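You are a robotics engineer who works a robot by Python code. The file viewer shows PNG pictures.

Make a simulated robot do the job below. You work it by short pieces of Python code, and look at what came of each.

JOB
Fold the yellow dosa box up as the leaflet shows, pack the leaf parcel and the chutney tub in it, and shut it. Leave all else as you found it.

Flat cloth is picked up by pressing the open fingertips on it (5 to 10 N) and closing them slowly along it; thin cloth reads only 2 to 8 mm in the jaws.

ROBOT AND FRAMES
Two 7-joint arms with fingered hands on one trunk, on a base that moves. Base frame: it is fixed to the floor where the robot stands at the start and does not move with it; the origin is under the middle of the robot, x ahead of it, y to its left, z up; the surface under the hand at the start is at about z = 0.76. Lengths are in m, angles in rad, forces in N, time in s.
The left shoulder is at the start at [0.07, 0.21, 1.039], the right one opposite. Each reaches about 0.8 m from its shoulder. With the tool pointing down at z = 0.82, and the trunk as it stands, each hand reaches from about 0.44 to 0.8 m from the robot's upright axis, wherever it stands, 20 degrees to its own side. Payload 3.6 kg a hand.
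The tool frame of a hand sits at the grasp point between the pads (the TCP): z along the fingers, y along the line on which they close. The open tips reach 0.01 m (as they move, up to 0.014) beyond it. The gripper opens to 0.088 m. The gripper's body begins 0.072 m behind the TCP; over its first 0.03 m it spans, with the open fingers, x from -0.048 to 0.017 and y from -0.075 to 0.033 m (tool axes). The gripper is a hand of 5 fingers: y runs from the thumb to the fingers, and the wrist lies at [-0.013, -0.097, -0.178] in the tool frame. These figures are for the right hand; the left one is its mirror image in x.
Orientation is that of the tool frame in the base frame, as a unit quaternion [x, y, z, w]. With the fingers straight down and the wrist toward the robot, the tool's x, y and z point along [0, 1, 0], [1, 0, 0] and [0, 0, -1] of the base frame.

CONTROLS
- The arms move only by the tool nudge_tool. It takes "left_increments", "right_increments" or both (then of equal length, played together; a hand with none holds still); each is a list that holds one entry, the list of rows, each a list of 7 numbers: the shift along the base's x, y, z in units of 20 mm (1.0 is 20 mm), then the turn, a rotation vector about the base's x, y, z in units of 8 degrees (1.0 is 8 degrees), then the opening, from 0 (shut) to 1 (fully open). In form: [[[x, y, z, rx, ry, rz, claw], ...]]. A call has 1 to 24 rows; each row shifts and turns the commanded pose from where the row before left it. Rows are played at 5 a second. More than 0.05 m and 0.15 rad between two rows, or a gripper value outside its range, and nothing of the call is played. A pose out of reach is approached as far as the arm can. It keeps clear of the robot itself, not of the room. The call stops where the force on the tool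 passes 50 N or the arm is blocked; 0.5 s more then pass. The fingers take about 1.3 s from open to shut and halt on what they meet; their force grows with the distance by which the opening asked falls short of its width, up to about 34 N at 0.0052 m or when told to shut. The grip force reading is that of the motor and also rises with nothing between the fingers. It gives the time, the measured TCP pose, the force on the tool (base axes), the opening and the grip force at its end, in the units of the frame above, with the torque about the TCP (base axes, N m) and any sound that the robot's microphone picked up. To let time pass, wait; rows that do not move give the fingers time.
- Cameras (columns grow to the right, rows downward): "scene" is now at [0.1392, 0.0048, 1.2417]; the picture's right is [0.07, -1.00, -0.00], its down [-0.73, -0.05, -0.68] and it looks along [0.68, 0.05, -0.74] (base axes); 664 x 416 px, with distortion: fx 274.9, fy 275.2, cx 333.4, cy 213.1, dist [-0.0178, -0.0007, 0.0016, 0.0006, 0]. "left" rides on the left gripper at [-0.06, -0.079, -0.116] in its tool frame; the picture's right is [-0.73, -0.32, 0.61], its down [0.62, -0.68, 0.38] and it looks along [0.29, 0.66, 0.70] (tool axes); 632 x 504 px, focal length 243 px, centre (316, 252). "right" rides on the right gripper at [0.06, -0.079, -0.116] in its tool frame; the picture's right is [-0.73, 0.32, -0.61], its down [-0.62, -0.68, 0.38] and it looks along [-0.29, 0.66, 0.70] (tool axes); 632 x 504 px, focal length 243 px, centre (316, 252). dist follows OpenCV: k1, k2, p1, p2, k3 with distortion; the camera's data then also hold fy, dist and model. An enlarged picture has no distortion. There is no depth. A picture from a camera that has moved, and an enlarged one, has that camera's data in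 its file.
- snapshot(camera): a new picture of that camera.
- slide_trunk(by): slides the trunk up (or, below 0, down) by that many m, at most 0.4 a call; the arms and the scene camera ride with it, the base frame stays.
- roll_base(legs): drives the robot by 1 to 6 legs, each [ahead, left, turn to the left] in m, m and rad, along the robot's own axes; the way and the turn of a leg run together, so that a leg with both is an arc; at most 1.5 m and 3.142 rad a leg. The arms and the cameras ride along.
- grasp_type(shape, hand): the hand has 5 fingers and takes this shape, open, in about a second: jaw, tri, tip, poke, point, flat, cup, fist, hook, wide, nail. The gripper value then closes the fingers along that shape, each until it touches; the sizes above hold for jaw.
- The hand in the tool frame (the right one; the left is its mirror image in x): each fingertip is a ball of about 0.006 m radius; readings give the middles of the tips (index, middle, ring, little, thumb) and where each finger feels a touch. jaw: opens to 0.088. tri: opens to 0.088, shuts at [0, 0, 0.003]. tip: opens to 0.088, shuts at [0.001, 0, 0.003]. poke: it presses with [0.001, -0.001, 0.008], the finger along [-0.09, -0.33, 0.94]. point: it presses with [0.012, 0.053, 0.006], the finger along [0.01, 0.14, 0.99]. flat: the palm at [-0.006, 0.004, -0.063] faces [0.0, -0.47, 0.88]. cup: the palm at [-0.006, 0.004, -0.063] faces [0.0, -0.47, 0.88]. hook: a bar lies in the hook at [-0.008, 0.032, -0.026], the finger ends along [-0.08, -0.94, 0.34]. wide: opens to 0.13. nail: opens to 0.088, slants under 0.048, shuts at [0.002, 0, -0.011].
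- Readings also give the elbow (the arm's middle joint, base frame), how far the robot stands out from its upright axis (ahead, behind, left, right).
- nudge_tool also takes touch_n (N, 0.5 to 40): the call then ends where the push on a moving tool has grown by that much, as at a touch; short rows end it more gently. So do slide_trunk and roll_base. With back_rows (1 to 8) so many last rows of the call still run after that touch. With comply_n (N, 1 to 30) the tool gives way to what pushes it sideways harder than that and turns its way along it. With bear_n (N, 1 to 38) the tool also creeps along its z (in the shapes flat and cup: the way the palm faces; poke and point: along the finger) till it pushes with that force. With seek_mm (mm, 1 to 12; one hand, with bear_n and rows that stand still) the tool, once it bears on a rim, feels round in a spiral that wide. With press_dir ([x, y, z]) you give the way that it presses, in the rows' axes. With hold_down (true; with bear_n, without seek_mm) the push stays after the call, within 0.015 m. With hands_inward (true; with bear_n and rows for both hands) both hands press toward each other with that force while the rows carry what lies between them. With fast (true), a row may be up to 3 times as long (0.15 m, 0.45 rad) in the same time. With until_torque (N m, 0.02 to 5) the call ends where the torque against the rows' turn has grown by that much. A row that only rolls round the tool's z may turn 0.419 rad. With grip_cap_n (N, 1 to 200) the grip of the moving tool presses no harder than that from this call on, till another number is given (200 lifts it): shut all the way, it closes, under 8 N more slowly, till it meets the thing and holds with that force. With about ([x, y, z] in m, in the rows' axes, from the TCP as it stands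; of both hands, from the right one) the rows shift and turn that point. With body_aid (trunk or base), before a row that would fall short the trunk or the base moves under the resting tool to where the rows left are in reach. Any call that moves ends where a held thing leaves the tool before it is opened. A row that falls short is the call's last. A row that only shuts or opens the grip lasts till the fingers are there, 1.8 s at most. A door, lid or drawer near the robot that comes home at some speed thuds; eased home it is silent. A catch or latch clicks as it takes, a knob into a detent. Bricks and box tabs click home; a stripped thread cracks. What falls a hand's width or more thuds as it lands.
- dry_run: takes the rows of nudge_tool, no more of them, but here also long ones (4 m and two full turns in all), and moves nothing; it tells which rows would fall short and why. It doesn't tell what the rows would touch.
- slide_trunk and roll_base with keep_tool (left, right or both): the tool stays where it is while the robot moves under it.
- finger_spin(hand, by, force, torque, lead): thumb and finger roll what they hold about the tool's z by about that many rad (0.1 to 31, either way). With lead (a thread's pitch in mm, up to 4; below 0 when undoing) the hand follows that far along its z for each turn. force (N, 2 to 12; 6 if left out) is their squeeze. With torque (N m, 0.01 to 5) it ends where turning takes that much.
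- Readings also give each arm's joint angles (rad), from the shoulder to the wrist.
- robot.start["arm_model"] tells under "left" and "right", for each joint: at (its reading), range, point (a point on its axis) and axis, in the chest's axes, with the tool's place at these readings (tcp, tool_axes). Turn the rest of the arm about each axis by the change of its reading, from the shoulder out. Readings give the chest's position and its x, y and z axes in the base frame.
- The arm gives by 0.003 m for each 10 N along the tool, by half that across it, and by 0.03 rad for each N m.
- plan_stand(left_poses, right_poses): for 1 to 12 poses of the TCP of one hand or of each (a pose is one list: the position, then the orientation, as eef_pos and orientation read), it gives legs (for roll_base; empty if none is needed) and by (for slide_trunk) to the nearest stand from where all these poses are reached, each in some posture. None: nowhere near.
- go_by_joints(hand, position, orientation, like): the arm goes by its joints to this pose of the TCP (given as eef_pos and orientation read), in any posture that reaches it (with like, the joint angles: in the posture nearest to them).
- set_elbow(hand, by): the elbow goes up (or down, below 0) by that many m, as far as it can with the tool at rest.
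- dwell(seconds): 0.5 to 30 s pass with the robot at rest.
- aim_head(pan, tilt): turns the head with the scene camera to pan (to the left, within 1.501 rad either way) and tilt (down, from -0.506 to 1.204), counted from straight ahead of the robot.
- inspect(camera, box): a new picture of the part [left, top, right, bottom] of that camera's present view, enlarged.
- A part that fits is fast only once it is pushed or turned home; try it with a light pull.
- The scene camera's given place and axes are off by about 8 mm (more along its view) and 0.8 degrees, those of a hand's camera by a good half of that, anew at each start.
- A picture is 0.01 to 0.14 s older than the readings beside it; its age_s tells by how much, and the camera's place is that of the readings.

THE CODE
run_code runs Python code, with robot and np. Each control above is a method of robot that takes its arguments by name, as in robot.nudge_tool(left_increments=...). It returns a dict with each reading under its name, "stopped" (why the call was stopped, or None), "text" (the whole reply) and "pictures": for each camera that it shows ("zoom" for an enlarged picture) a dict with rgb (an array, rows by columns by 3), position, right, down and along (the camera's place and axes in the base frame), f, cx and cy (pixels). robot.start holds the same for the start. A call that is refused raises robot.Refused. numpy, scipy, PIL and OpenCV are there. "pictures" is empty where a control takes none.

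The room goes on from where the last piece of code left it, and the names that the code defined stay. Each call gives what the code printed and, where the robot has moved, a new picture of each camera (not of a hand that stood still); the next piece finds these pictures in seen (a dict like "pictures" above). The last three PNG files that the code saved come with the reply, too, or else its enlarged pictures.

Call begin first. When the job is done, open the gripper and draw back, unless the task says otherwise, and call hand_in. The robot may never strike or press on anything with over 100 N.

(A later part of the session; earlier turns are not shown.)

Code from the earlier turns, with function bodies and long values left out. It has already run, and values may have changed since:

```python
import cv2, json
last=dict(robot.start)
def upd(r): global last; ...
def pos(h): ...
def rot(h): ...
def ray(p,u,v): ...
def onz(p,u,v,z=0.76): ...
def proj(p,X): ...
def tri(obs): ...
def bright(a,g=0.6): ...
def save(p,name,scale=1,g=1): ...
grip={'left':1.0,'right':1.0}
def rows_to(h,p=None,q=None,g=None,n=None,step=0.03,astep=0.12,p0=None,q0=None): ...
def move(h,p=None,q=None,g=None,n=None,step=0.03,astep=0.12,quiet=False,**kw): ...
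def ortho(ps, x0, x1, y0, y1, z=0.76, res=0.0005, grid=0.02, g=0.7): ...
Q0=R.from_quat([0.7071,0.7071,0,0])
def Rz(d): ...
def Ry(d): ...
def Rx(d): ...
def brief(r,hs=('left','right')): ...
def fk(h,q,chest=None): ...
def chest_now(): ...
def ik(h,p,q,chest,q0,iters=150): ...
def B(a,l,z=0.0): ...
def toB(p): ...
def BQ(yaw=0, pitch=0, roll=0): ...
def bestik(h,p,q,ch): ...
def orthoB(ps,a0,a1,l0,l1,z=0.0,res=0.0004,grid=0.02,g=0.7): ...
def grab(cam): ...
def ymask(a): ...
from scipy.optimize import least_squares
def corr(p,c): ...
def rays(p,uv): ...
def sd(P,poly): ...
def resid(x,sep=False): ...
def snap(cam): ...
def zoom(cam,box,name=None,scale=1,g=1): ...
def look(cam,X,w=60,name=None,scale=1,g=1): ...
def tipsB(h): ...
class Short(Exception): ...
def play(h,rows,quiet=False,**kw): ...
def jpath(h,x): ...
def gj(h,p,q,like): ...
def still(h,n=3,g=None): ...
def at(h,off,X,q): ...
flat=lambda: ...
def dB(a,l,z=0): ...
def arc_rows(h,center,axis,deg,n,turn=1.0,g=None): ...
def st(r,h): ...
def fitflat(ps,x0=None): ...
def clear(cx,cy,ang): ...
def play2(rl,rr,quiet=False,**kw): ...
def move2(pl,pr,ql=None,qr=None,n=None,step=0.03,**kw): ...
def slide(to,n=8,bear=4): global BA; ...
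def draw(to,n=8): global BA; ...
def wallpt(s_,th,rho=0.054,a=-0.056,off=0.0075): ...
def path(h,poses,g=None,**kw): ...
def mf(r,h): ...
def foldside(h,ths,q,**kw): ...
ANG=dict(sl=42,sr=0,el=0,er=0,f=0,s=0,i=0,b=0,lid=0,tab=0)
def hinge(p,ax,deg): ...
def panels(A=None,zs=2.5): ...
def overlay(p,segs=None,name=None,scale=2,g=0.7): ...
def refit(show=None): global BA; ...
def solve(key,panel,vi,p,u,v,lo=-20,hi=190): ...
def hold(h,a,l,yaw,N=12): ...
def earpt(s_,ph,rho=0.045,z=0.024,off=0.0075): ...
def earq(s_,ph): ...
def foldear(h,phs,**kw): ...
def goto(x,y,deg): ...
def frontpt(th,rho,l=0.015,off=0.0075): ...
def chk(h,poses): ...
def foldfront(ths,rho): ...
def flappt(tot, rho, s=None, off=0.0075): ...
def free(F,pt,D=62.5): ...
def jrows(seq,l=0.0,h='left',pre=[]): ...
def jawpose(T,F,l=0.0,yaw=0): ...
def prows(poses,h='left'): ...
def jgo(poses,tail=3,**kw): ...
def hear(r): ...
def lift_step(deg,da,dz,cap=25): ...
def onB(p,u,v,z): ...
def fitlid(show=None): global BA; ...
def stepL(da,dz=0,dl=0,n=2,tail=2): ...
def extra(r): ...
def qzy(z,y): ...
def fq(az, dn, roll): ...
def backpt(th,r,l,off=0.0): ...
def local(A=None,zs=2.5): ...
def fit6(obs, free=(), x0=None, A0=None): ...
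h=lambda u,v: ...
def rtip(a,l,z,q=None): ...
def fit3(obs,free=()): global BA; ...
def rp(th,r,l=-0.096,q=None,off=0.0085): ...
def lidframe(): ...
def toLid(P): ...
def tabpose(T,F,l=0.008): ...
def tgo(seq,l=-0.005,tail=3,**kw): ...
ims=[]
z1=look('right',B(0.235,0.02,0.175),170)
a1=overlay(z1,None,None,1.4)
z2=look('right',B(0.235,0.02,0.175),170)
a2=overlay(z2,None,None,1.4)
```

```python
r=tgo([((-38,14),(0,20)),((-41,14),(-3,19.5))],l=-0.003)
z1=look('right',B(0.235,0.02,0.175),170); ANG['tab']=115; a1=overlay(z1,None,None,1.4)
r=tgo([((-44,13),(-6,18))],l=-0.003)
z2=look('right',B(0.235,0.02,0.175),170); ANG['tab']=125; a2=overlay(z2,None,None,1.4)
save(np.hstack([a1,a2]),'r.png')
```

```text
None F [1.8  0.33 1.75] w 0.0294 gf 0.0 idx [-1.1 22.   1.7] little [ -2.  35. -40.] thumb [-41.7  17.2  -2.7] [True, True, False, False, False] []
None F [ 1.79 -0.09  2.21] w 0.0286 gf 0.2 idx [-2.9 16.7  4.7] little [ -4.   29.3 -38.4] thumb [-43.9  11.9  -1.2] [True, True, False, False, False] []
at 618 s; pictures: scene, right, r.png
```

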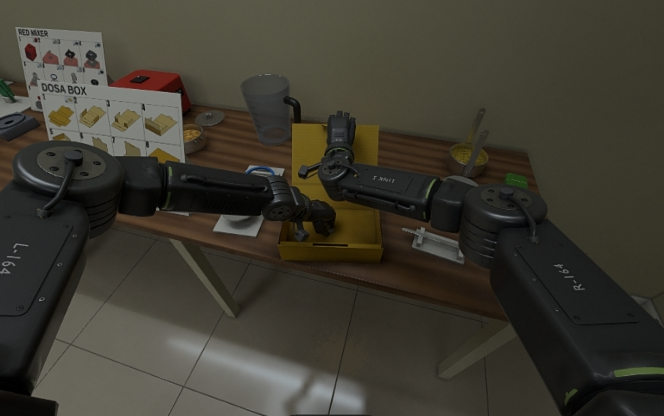

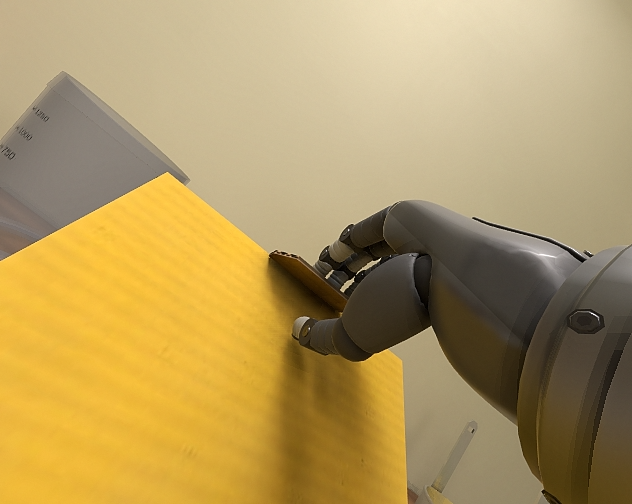

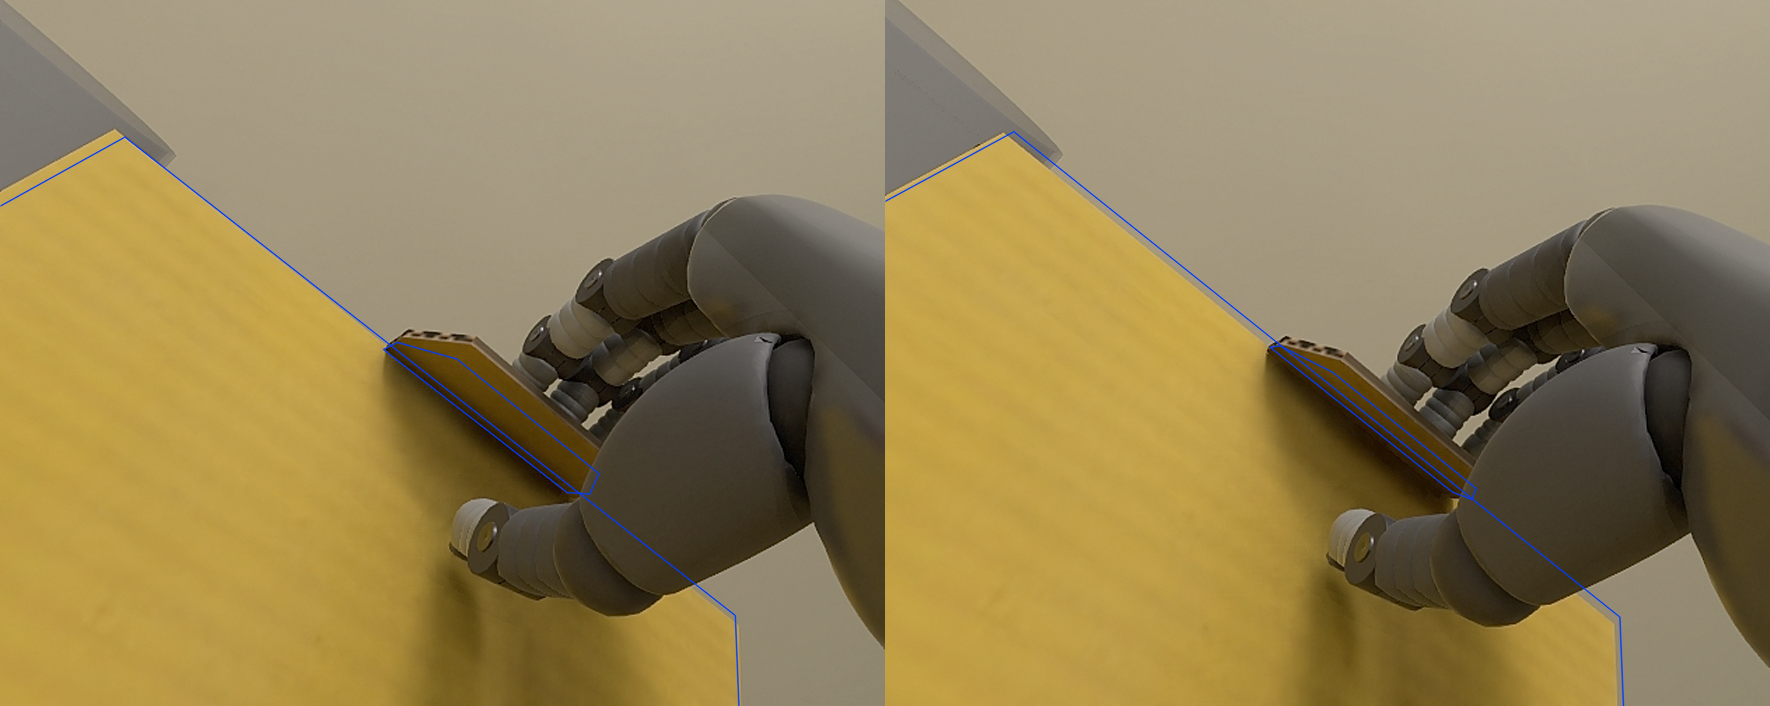

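```python
r=tgo([((-47,11),(-9,14))],l=-0.003)
z1=look('right',B(0.235,0.02,0.175),170); ANG['tab']=120; a1=overlay(z1,None,None,1.4)
r=tgo([((-50,7),(-12,9))],l=-0.003)
z2=look('right',B(0.235,0.02,0.175),170); ANG['tab']=130; a2=overlay(z2,None,None,1.4)
save(np.hstack([a1,a2]),'r.png')
```

```text
None F [0.83 0.02 1.25] w 0.0283 gf 0.0 idx [-7.4 12.   1.3] little [ -7.3  25.8 -39.7] thumb [-47.5  10.4  -2.6] [True, True, False, False, False] []
None F [1.37 0.04 2.07] w 0.0269 gf 0.1 idx [-14.7  10.    2.6] little [-12.2  23.4 -39.4] thumb [-52.7   9.5  -2.1] [True, True, False, False, False] []
at 621 s; pictures: scene, right, r.png
```

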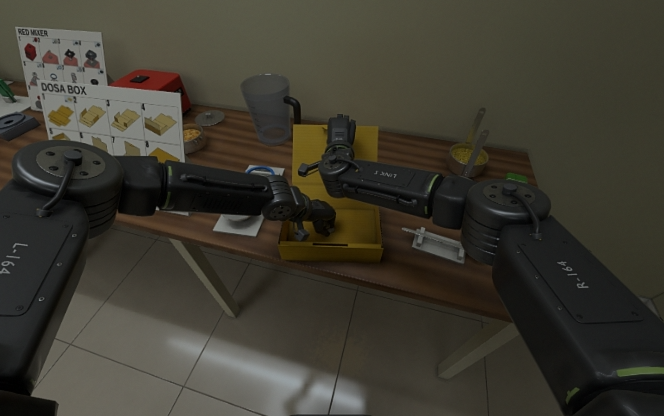

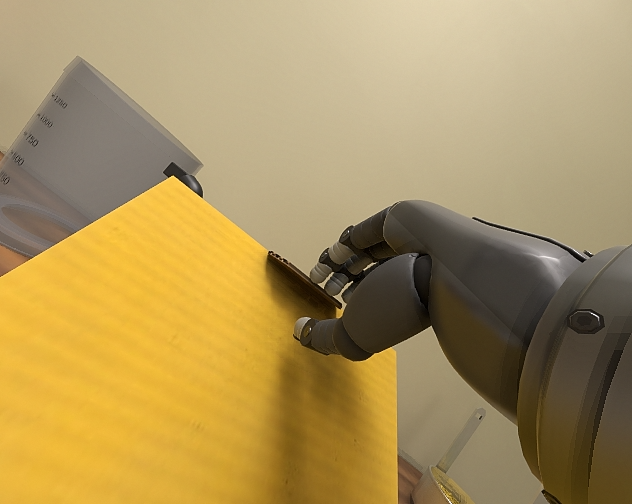

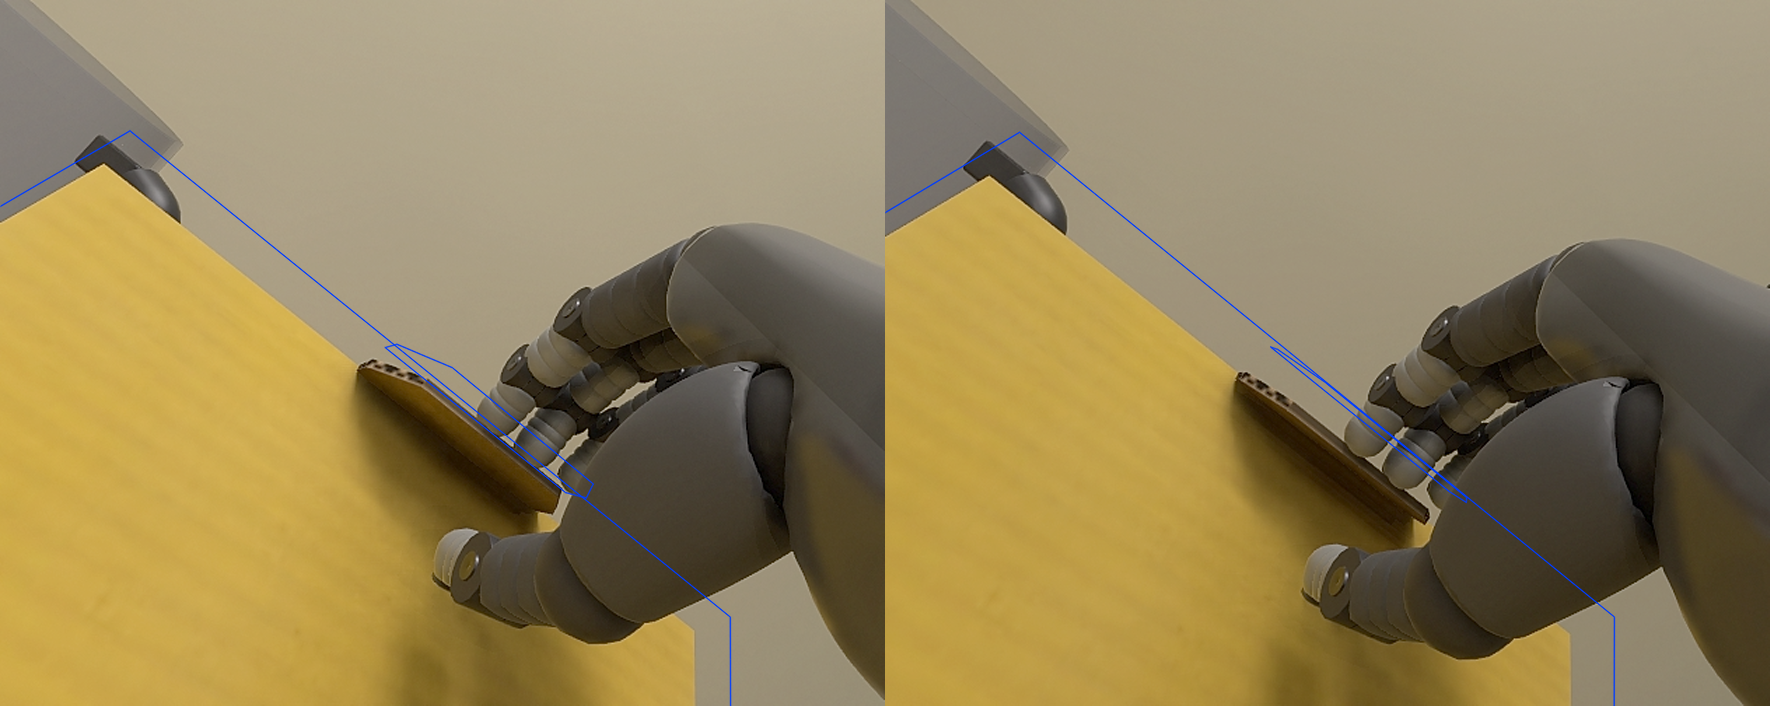

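```python
zz=look('right',B(0.235,0.0,0.16),75)
A=dict(ANG)
def ff(x):
    A.update(b=x[0],lid=x[1]); P=panels(A,2.5)
    return np.r_[proj(z2,P['lid'][1])[0]-[104/1.4,176/1.4],proj(z2,P['lid'][2])[0]-[(1570-885)/1.4,633/1.4]]
s=least_squares(ff,[46,-1]); print(s.x,s.fun)
ims=[]
for t in (125,135):
    A['tab']=t; P=panels(A,2.5); ims.append(overlay(zz,[P['tab'],P['lid']],None,1.4))
save(np.hstack(ims),'r.png')
```

```text
[ 59.1449 -21.3952] [2.7054 3.5482 2.8175 0.5401]
at 621 s; pictures: r.png
```

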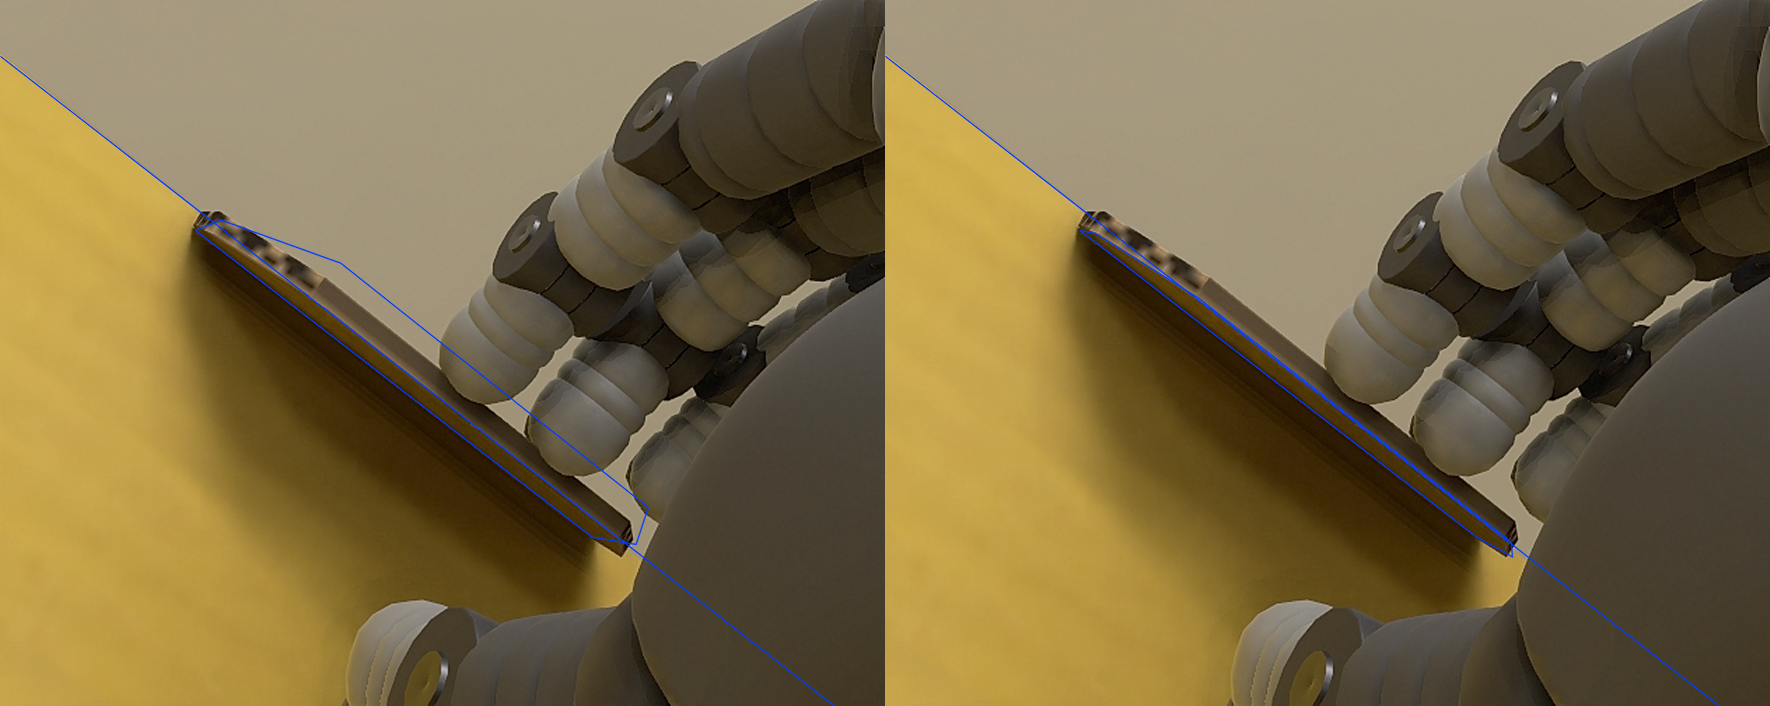

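```python
r=tgo([((-47,11),(-7,15)),((-42,15),(-1,20)),((-35,17),(6,22)),((-28,20),(14,23)),((-28,24),(18,26))],l=-0.003)
r=move('right',pos('right')+dB(-0.74*0.03,0,0.67*0.03),quiet=True)
zz=look('right',B(0.225,0.02,0.17),130); ANG['tab']=88; overlay(zz,None,'r.png',2)
```

```text
None F [ 0.21 -0.19 -0.07] w 0.0344 gf 0.0 idx [18.5 26.   0.9] little [ 19.2  39.3 -39.9] thumb [-27.   24.4  -4.3] [] []
at 623 s; pictures: scene, right, r.png
```

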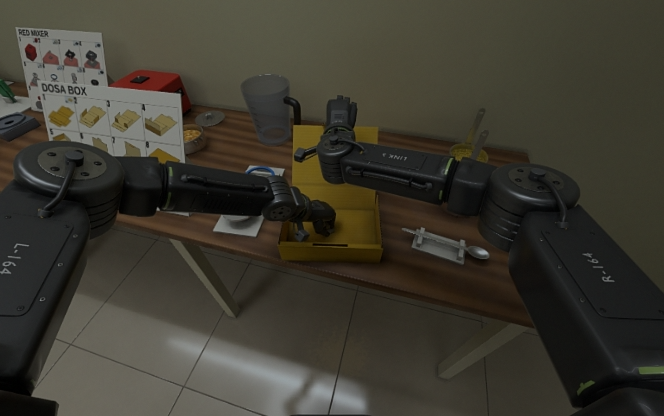

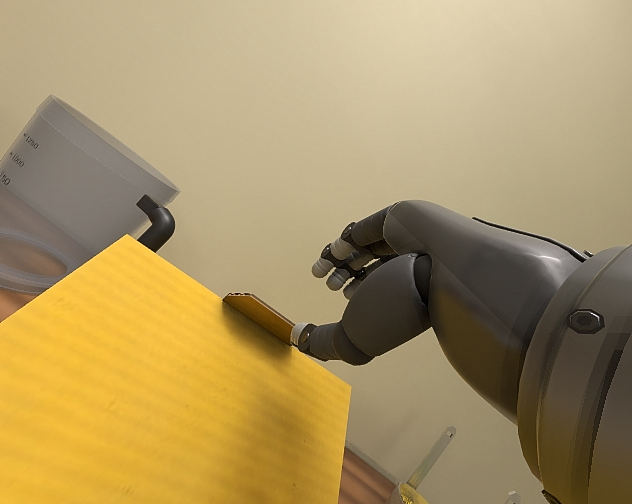

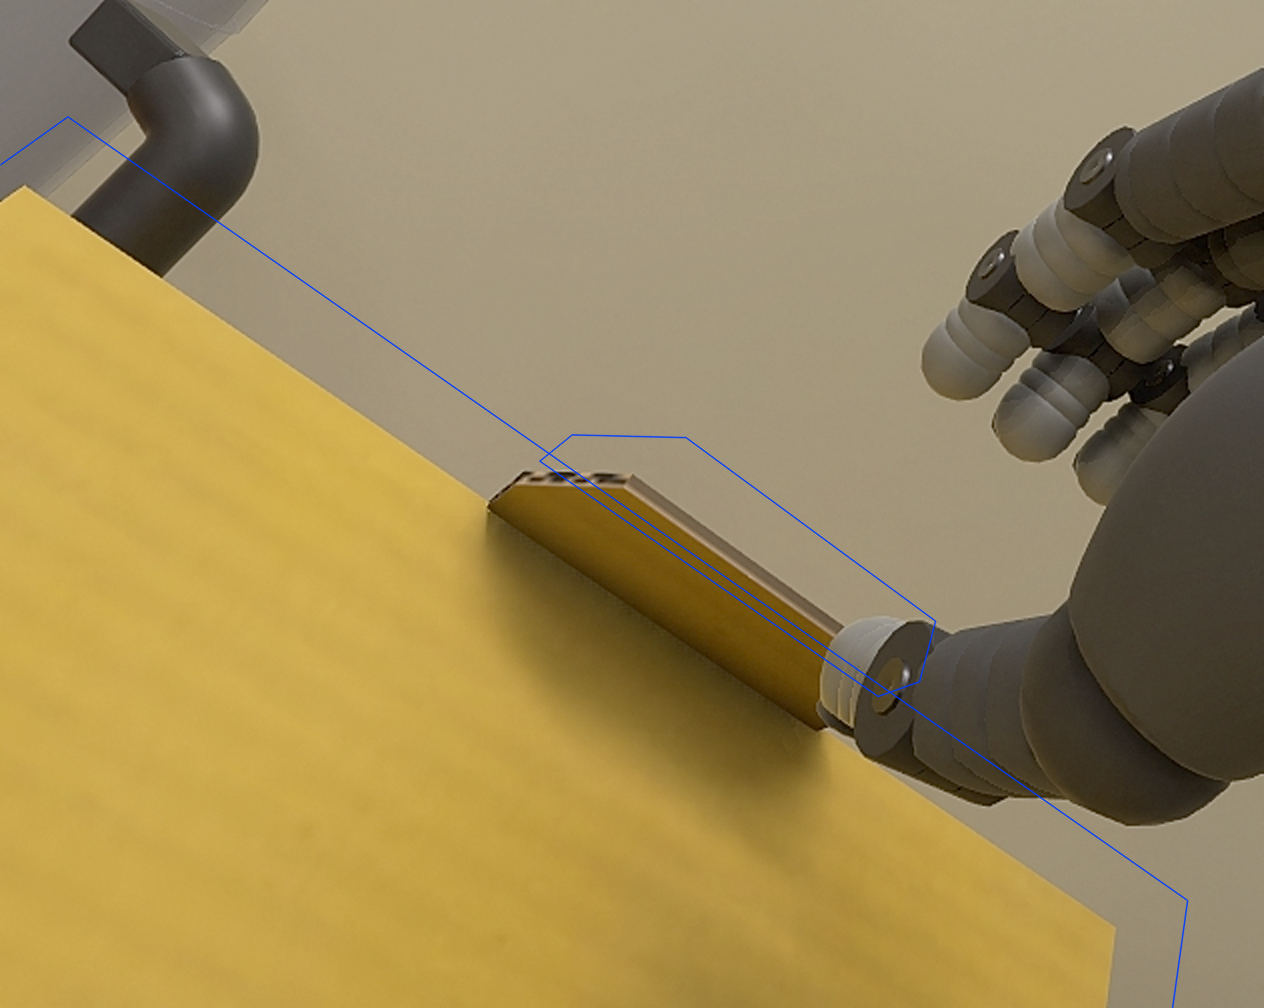

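```python
r=move('right',B(0.13,-0.13,0.25),BQ(35,20),g=1.0,quiet=True)
r=move('left',pos('left')+[0,0,0.012],step=0.005,quiet=True)
r=move('left',pos('left')+[0,0,0.11],quiet=True)
r=move('left',B(-0.08,0.16,0.17),BQ(-30),quiet=True)
r=move('right',B(0.13,-0.22,0.22),BQ(70,15),quiet=True)
z=look('scene',B(0.05,0,0.08),140); ANG['b']=48; ANG['lid']=-6; overlay(z,None,'f.png',2)
zr=look('right',B(0.16,0,0.12),200); overlay(zr,None,'r.png',2)
```

```text
at 633 s; pictures: scene, right, left, f.png, r.png
```

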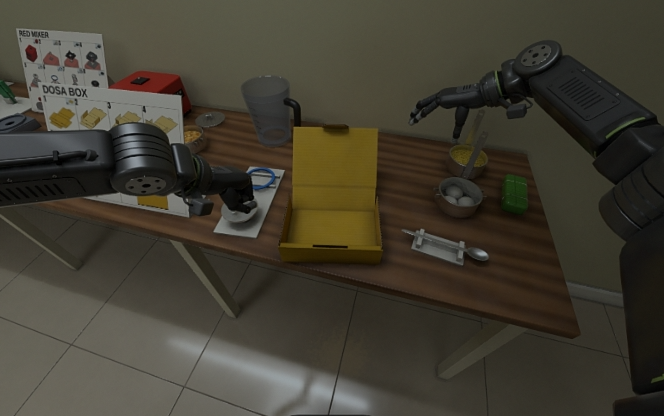

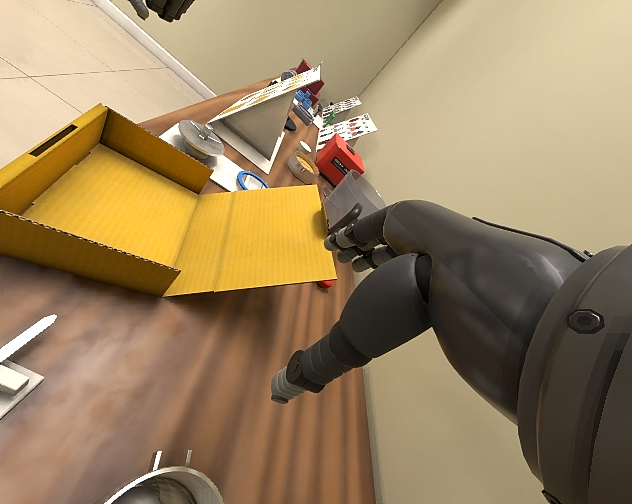

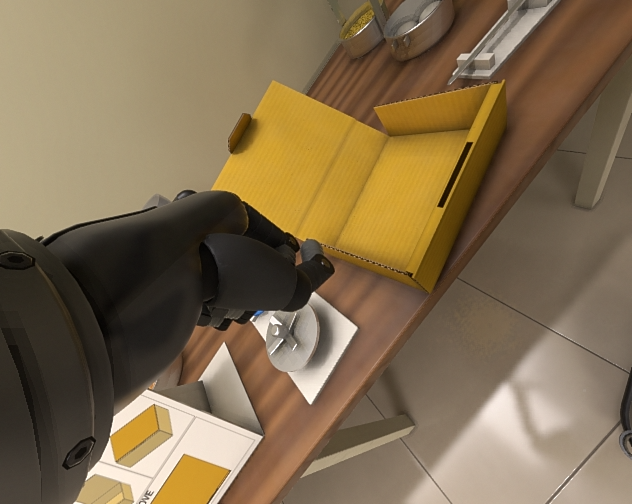

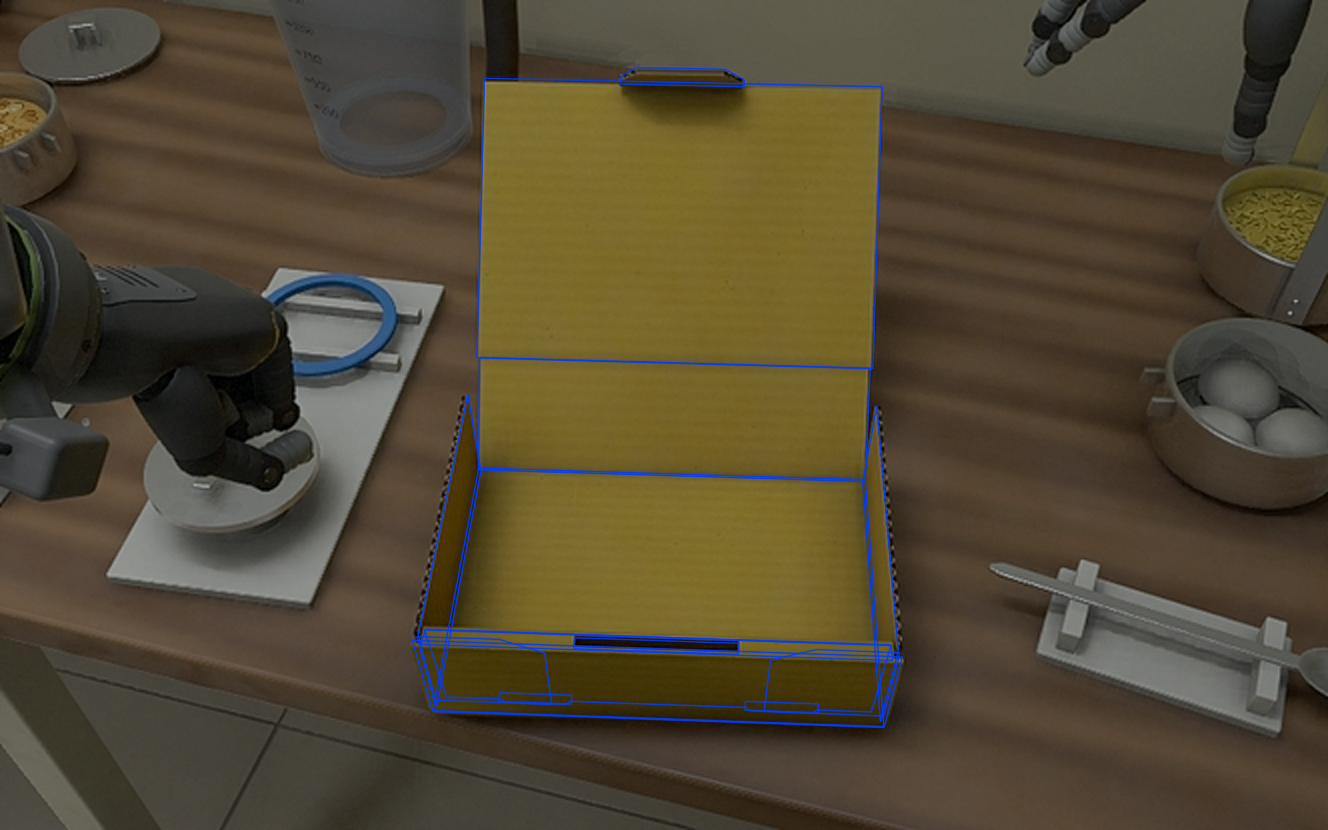

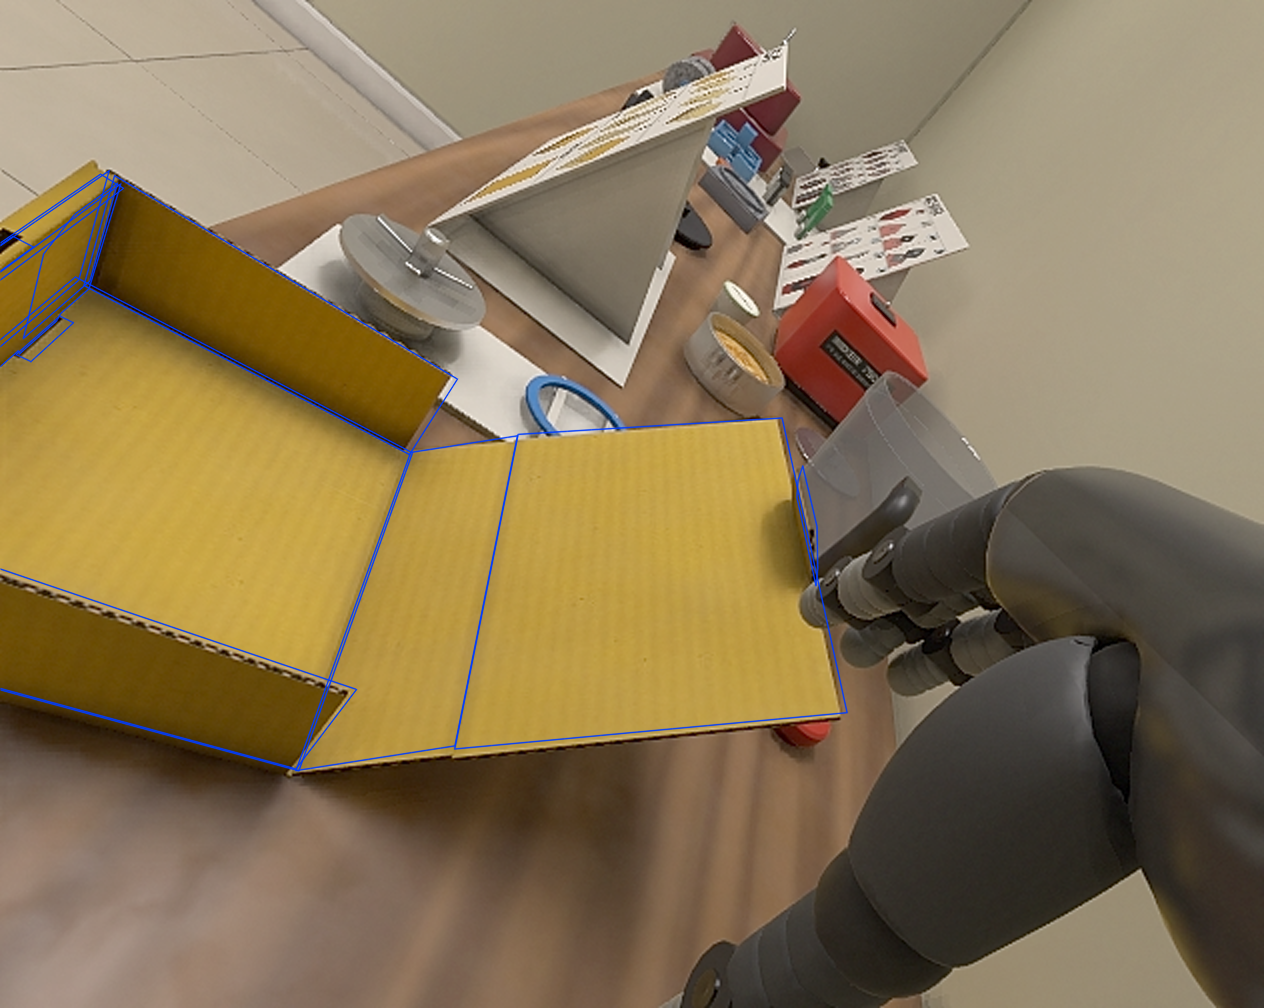

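```python
r=move('right',[0.56,-0.30,0.98],Rz(-20)*Ry(-10)*Q0,quiet=True)
zs=look('scene',[0.73,-0.395,0.78],45,'f.png',2,0.7)
zr=look('right',[0.73,-0.395,0.78],120,'r.png',2,0.8)
print(zs['position'],zr['position'])
```

```text
[ 0.0887 -0.0085  1.3242] [ 0.4872 -0.2052  1.0813]
at 637 s; pictures: scene, right, f.png, r.png
```

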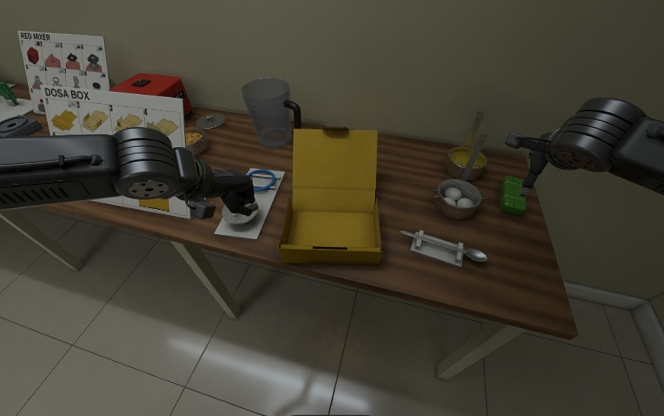

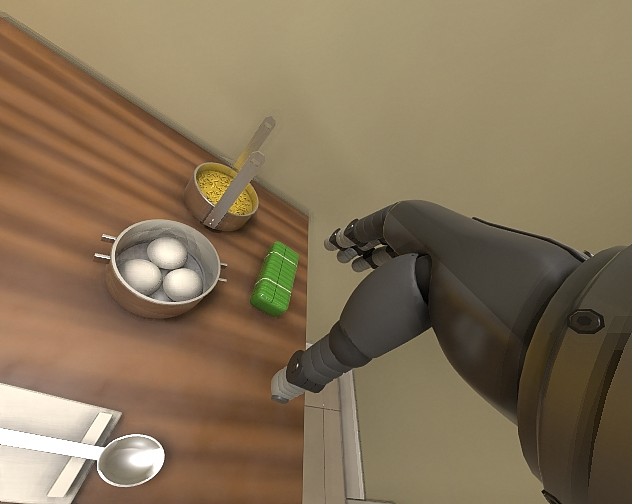

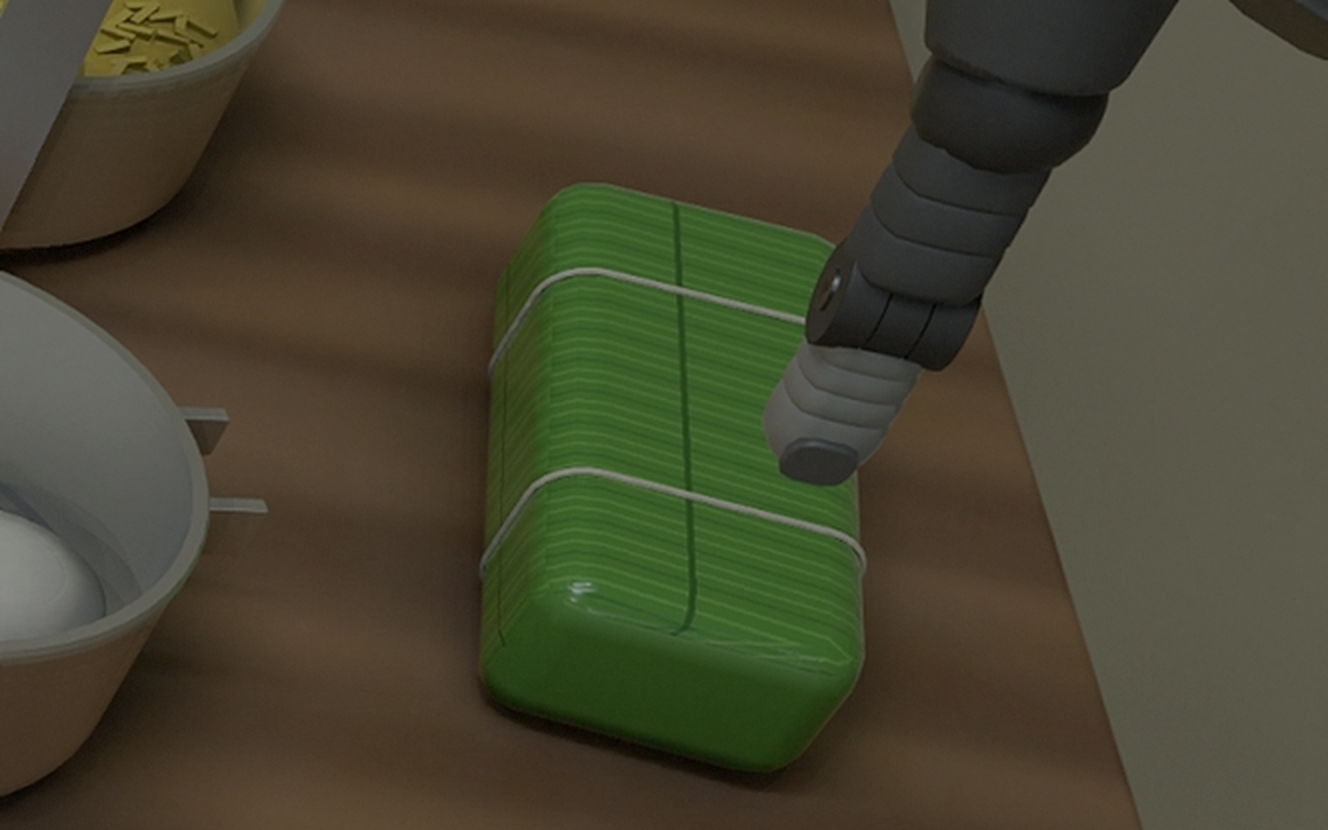

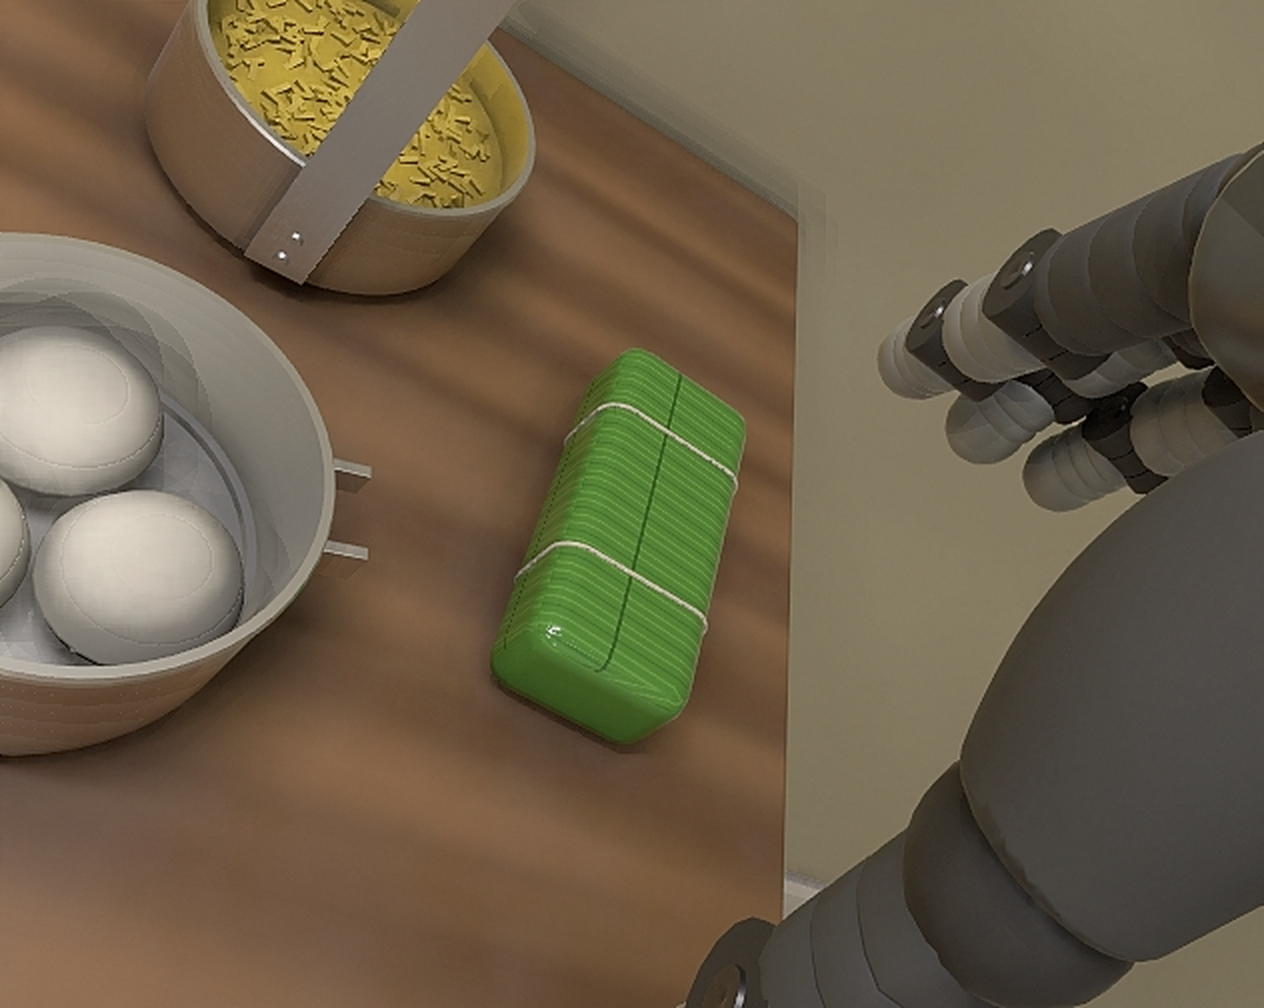

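```python
from scipy.spatial import ConvexHull
def gmask(a):
    a=a.astype(int); return ((a[...,1]>a[...,0]*1.25)&(a[...,1]>a[...,2]*1.5)).astype(np.uint8)
def hullpts(p):
    m=cv2.morphologyEx(gmask(p['rgb']),cv2.MORPH_CLOSE,np.ones((7,7),np.uint8)); cs,_=cv2.findContours(m,cv2.RETR_EXTERNAL,cv2.CHAIN_APPROX_NONE); return max(cs,key=cv2.contourArea)[:,0].astype(float)
sph=np.random.RandomState(0).randn(300,3); sph/=np.linalg.norm(sph,axis=1)[:,None]
def rbox(x):
    cx,cy,yaw,L,W,H,rr=x
    c=np.array([[i*(L/2-rr),j*(W/2-rr),H/2+k*(H/2-rr)] for i in (-1,1) for j in (-1,1) for k in (-1,1)])
    return Rz(yaw).apply((c[:,None]+rr*sph[None]).reshape(-1,3))+[cx,cy,0.762]
dirs=np.c_[np.cos(np.linspace(0,2*np.pi,36,endpoint=False)),np.sin(np.linspace(0,2*np.pi,36,endpoint=False))]
def fitparcel(pics,x0,fix=None):
    sup=[(hullpts(p)@dirs.T).max(0)+0.4 for p in pics]
    def f(x):
        X=rbox(x); e=[((proj(p,X)@dirs.T).max(0)-s)/p['f']*np.linalg.norm(p['position']-X[0])*1000 for p,s in zip(pics,sup)]
        if fix is not None: e.append((x[3:]-fix)*1e4)
        return np.concatenate(e)
    s=least_squares(f,x0,x_scale=[.003,.003,2,.003,.003,.003,.003],loss='soft_l1',f_scale=0.4); print(s.x.round(4),np.abs(s.fun).mean()); return s.x
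PX=fitparcel([zs,zr],[0.73,-0.395,-12,0.13,0.06,0.035,0.008])
for p,pts in ((zs,[(680,291),(690,496)]),(zr,[(668,430),(634,574)])):
    print([onz(p,*h(*uv),0.762+PX[5]).round(4) for uv in pts])
```

```text
[  0.7211  -0.3944 -11.675    0.1258   0.0519   0.0307   0.0038] 0.6037354424728485
[array([ 0.7544, -0.3962,  0.7927]), array([ 0.6948, -0.3853,  0.7927])]
[array([ 0.7563, -0.3982,  0.7927]), array([ 0.6954, -0.3876,  0.7927])]
at 637 s; pictures: none, as the robot has not moved
```

```python
def chest_at(x,y,deg,z): return np.array([x,y,z]),Rz(deg).as_matrix()
PC=np.array([0.723,-0.393,0.762]); qg=Rz(-11+90)*Q0
pg=PC+[0,0,0.016]+qg.apply([0.008,0,0]); qb=BQ(90); pb=B(0.006,-0.047,0.019)+qb.apply([0.008,0,0])
x0=[0.995,0.485,-1.133,1.227,1.422,-0.967,-0.632]
for st in [(0.03,-0.25,20,1.05),(0.03,-0.2,20,1.05),(0.05,-0.22,15,1.05),(0.02,-0.22,25,1.05),(0.05,-0.22,25,1.08)]:
    print(st); x=x0
    for p,q in [(pg+[0,0,0.12],qg),(pg,qg),(pb+[0,0,0.12],qb),(pb,qb)]:
        x,e,m,pts=ik('right',p,q,chest_at(*st),x,60); print('  ',x.round(2),'%.4f %.2f'%(e,m),pts[3].round(2))
print(robot.plan_stand(right_poses=[[*map(float,p),*map(float,q.as_quat())] for p,q in [(pg+[0,0,0.12],qg),(pg,qg),(pb+[0,0,0.12],qb),(pb,qb)]])['text'])
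r=upd(robot.aim_head(pan=-0.9,tilt=1.1)); save(snap('scene'),'f.png',2,0.7)
```

```text
(0.03, -0.25, 20, 1.05)
   [ 1.51  0.97 -1.37  1.04  2.   -1.32 -1.01] 0.0000 0.09 [ 0.43 -0.58  1.05]
   [ 1.23  0.92 -1.27  0.97  1.98 -1.16 -1.15] 0.0000 0.26 [ 0.43 -0.57  0.99]
   [ 1.56  0.19 -1.47  1.3   1.72 -1.05 -0.31] 0.0000 0.37 [ 0.46 -0.35  1.05]
   [ 1.32  0.18 -1.49  1.26  1.55 -0.92 -0.38] 0.0000 0.49 [ 0.45 -0.35  0.98]
(0.03, -0.2, 20, 1.05)
   [ 1.54  1.02 -1.41  0.97  2.06 -1.37 -1.12] 0.0000 0.04 [ 0.42 -0.54  1.05]
   [ 1.23  0.98 -1.28  0.9   2.04 -1.21 -1.27] 0.0000 0.20 [ 0.42 -0.53  0.99]
   [ 1.57  0.36 -1.48  1.5   1.73 -1.04 -0.27] 0.0000 0.38 [ 0.47 -0.35  1.05]
   [ 1.32  0.35 -1.5   1.46  1.54 -0.91 -0.34] 0.0000 0.50 [ 0.46 -0.35  0.98]
(0.05, -0.22, 15, 1.05)
   [ 1.53  0.92 -1.4   1.05  2.03 -1.33 -1.03] 0.0000 0.09 [ 0.43 -0.57  1.05]
   [ 1.25  0.88 -1.31  0.99  1.99 -1.17 -1.18] 0.0000 0.24 [ 0.43 -0.56  0.99]
   [ 1.57  0.17 -1.49  1.4   1.73 -1.03 -0.27] 0.0000 0.38 [ 0.47 -0.35  1.05]
   [ 1.32  0.16 -1.52  1.36  1.54 -0.91 -0.34] 0.0000 0.50 [ 0.46 -0.35  0.98]
(0.02, -0.22, 25, 1.05)
   [ 1.5   1.12 -1.35  1.02  2.03 -1.37 -1.08] 0.0000 0.05 [ 0.43 -0.55  1.05]
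   [ 1.18  1.07 -1.24  0.96  2.04 -1.19 -1.24] 0.0000 0.23 [ 0.42 -0.55  0.99]
   [ 1.56  0.43 -1.46  1.5   1.71 -1.04 -0.26] 0.0000 0.37 [ 0.48 -0.35  1.05]
   [ 1.31  0.41 -1.48  1.45  1.53 -0.91 -0.33] 0.0000 0.51 [ 0.47 -0.35  0.98]
(0.05, -0.22, 25, 1.08)
   [ 1.27  1.23 -1.17  1.24  1.98 -1.29 -1.01] 0.0000 0.12 [ 0.43 -0.58  1.05]
   [ 0.99  1.15 -1.12  1.14  2.   -1.09 -1.19] 0.0000 0.32 [ 0.43 -0.57  1.01]
   [ 1.47  0.44 -1.45  1.62  1.57 -1.01 -0.14] 0.0000 0.40 [ 0.51 -0.35  1.06]
   [ 1.23  0.41 -1.49  1.53  1.4  -0.87 -0.23] 0.0000 0.54 [ 0.49 -0.35  0.99]
legs: [[0.225, -0.15, 0.0]]
by: 0.0
at 638 s; pictures: scene, f.png
```

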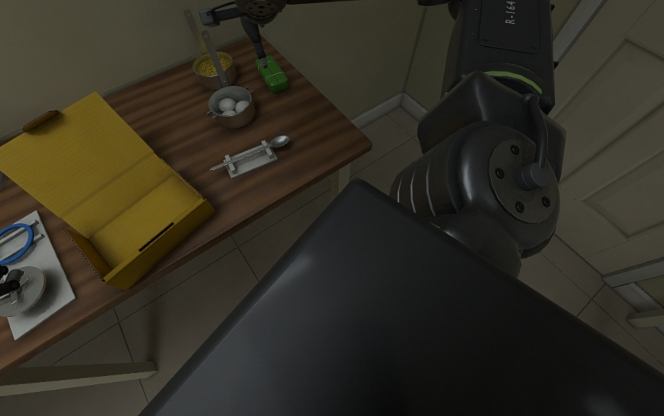

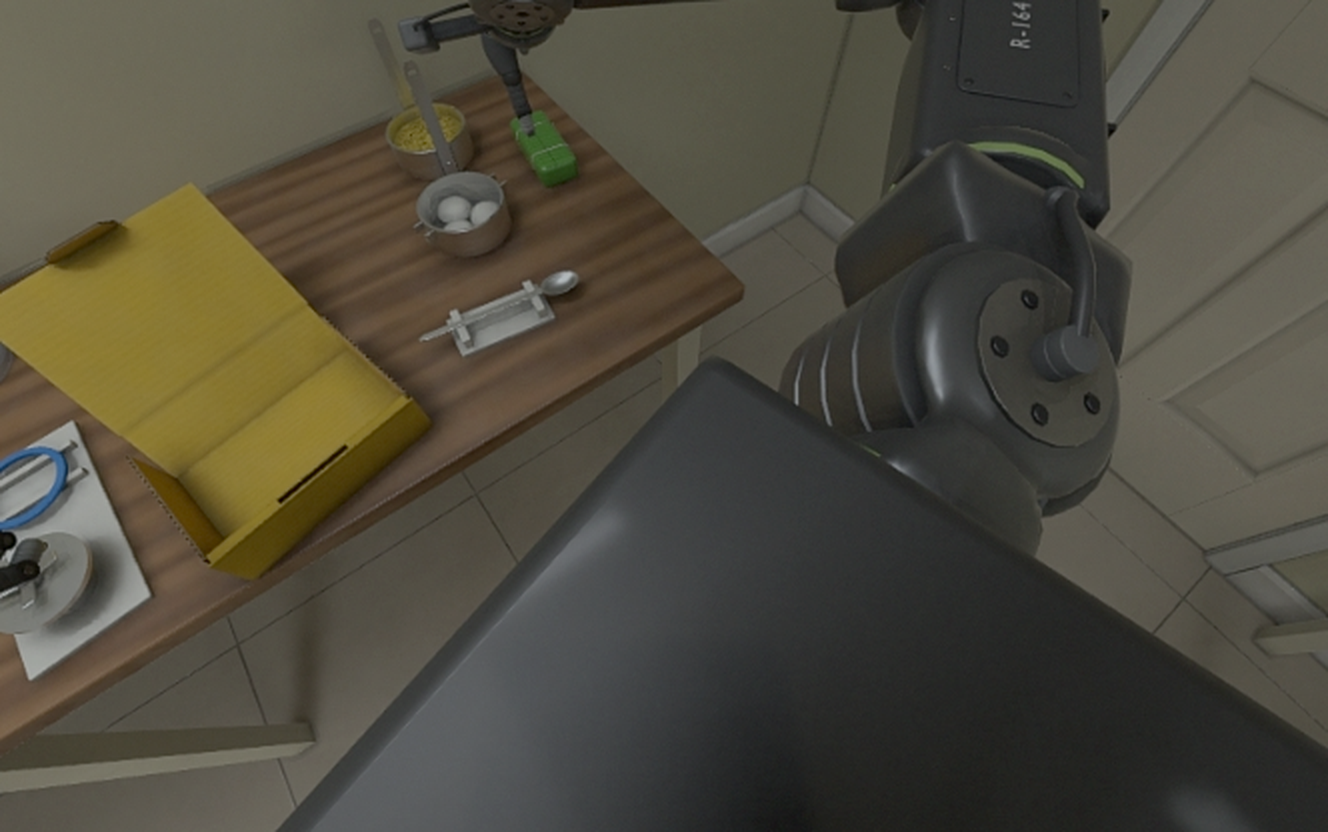

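```python
for st in [(0.04,-0.28,18,1.10),(0.05,-0.28,14,1.10)]:
    print(st); x=x0
    for p,q in [(pg+[0,0,0.12],qg),(pg,qg),(pb+[0,0,0.12],qb),(pb,qb)]:
        x,e,m,pts=ik('right',p,q,chest_at(*st),x,60); print('  ',x.round(2),'%.4f %.2f'%(e,m),pts[3].round(2))
r=upd(robot.aim_head(pan=0,tilt=0.85))
def RB(x,y,z):
    hx,hy,hh=last['robot x, y, heading']; return Rz(np.degrees(hh)).apply([x,y,z])+[hx,hy,0]
def RQ(yaw=0,pitch=0): return Rz(np.degrees(last['robot x, y, heading'][2])+yaw)*Ry(-pitch)*Q0
rows=rows_to('left',RB(0.36,0.44,1.0),RQ(0)); d=robot.dry_run(left_increments=[rows])['text']; print(d[:300])
if 'every row' in d:
    r=play('left',rows); print(r['left_joint angles'],r['left_elbow'])
    r=goto(0.045,-0.28,16)
```

```text
(0.04, -0.28, 18, 1.1)
   [ 1.36  0.89 -1.27  1.09  1.91 -1.23 -0.96] 0.0000 0.18 [ 0.44 -0.6   1.06]
   [ 1.12  0.79 -1.19  0.94  1.88 -1.09 -1.15] 0.0000 0.32 [ 0.44 -0.58  1.01]
   [ 1.45  0.03 -1.45  1.15  1.62 -1.01 -0.36] 0.0000 0.40 [ 0.45 -0.35  1.07]
   [ 1.21 -0.02 -1.45  1.01  1.49 -0.89 -0.5 ] 0.0000 0.38 [ 0.43 -0.34  1.  ]
(0.05, -0.28, 14, 1.1)
   [ 1.38  0.79 -1.3   1.07  1.9  -1.23 -0.95] 0.0000 0.19 [ 0.44 -0.6   1.06]
   [ 1.15  0.7  -1.23  0.92  1.86 -1.09 -1.14] 0.0000 0.32 [ 0.44 -0.58  1.01]
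   [ 1.45 -0.07 -1.46  1.09  1.64 -1.02 -0.39] 0.0000 0.33 [ 0.45 -0.34  1.07]
   [ 1.2  -0.12 -1.46  0.95  1.51 -0.9  -0.54] 0.0000 0.28 [ 0.42 -0.33  1.  ]
every row is in reach
left fingertips at the last pose, as now bent (base frame): [[0.214, 0.468, 1.049], [0.21, 0.481, 1.048], [0.205, 0.493, 1.052], [0.202, 0.503, 1.056], [0.235, 0.461, 1.015]]
t=643.5 stop=None
 left p=[0.2185 0.4743 0.9976] q=[ 0.63   0.777  0.003 -0.003] F=[-0.1, 0.0, -0.1] w=0.0806 gf=0.0
[2.0, 1.941, -1.677, 2.236, 1.431, -1.279, 0.307] [-0.1558, 0.4694, 1.0831]
None [0.0408, -0.2726, 0.284] [0.0448, -0.2737, 1.1197]
at 646 s; pictures: scene, right, left
```

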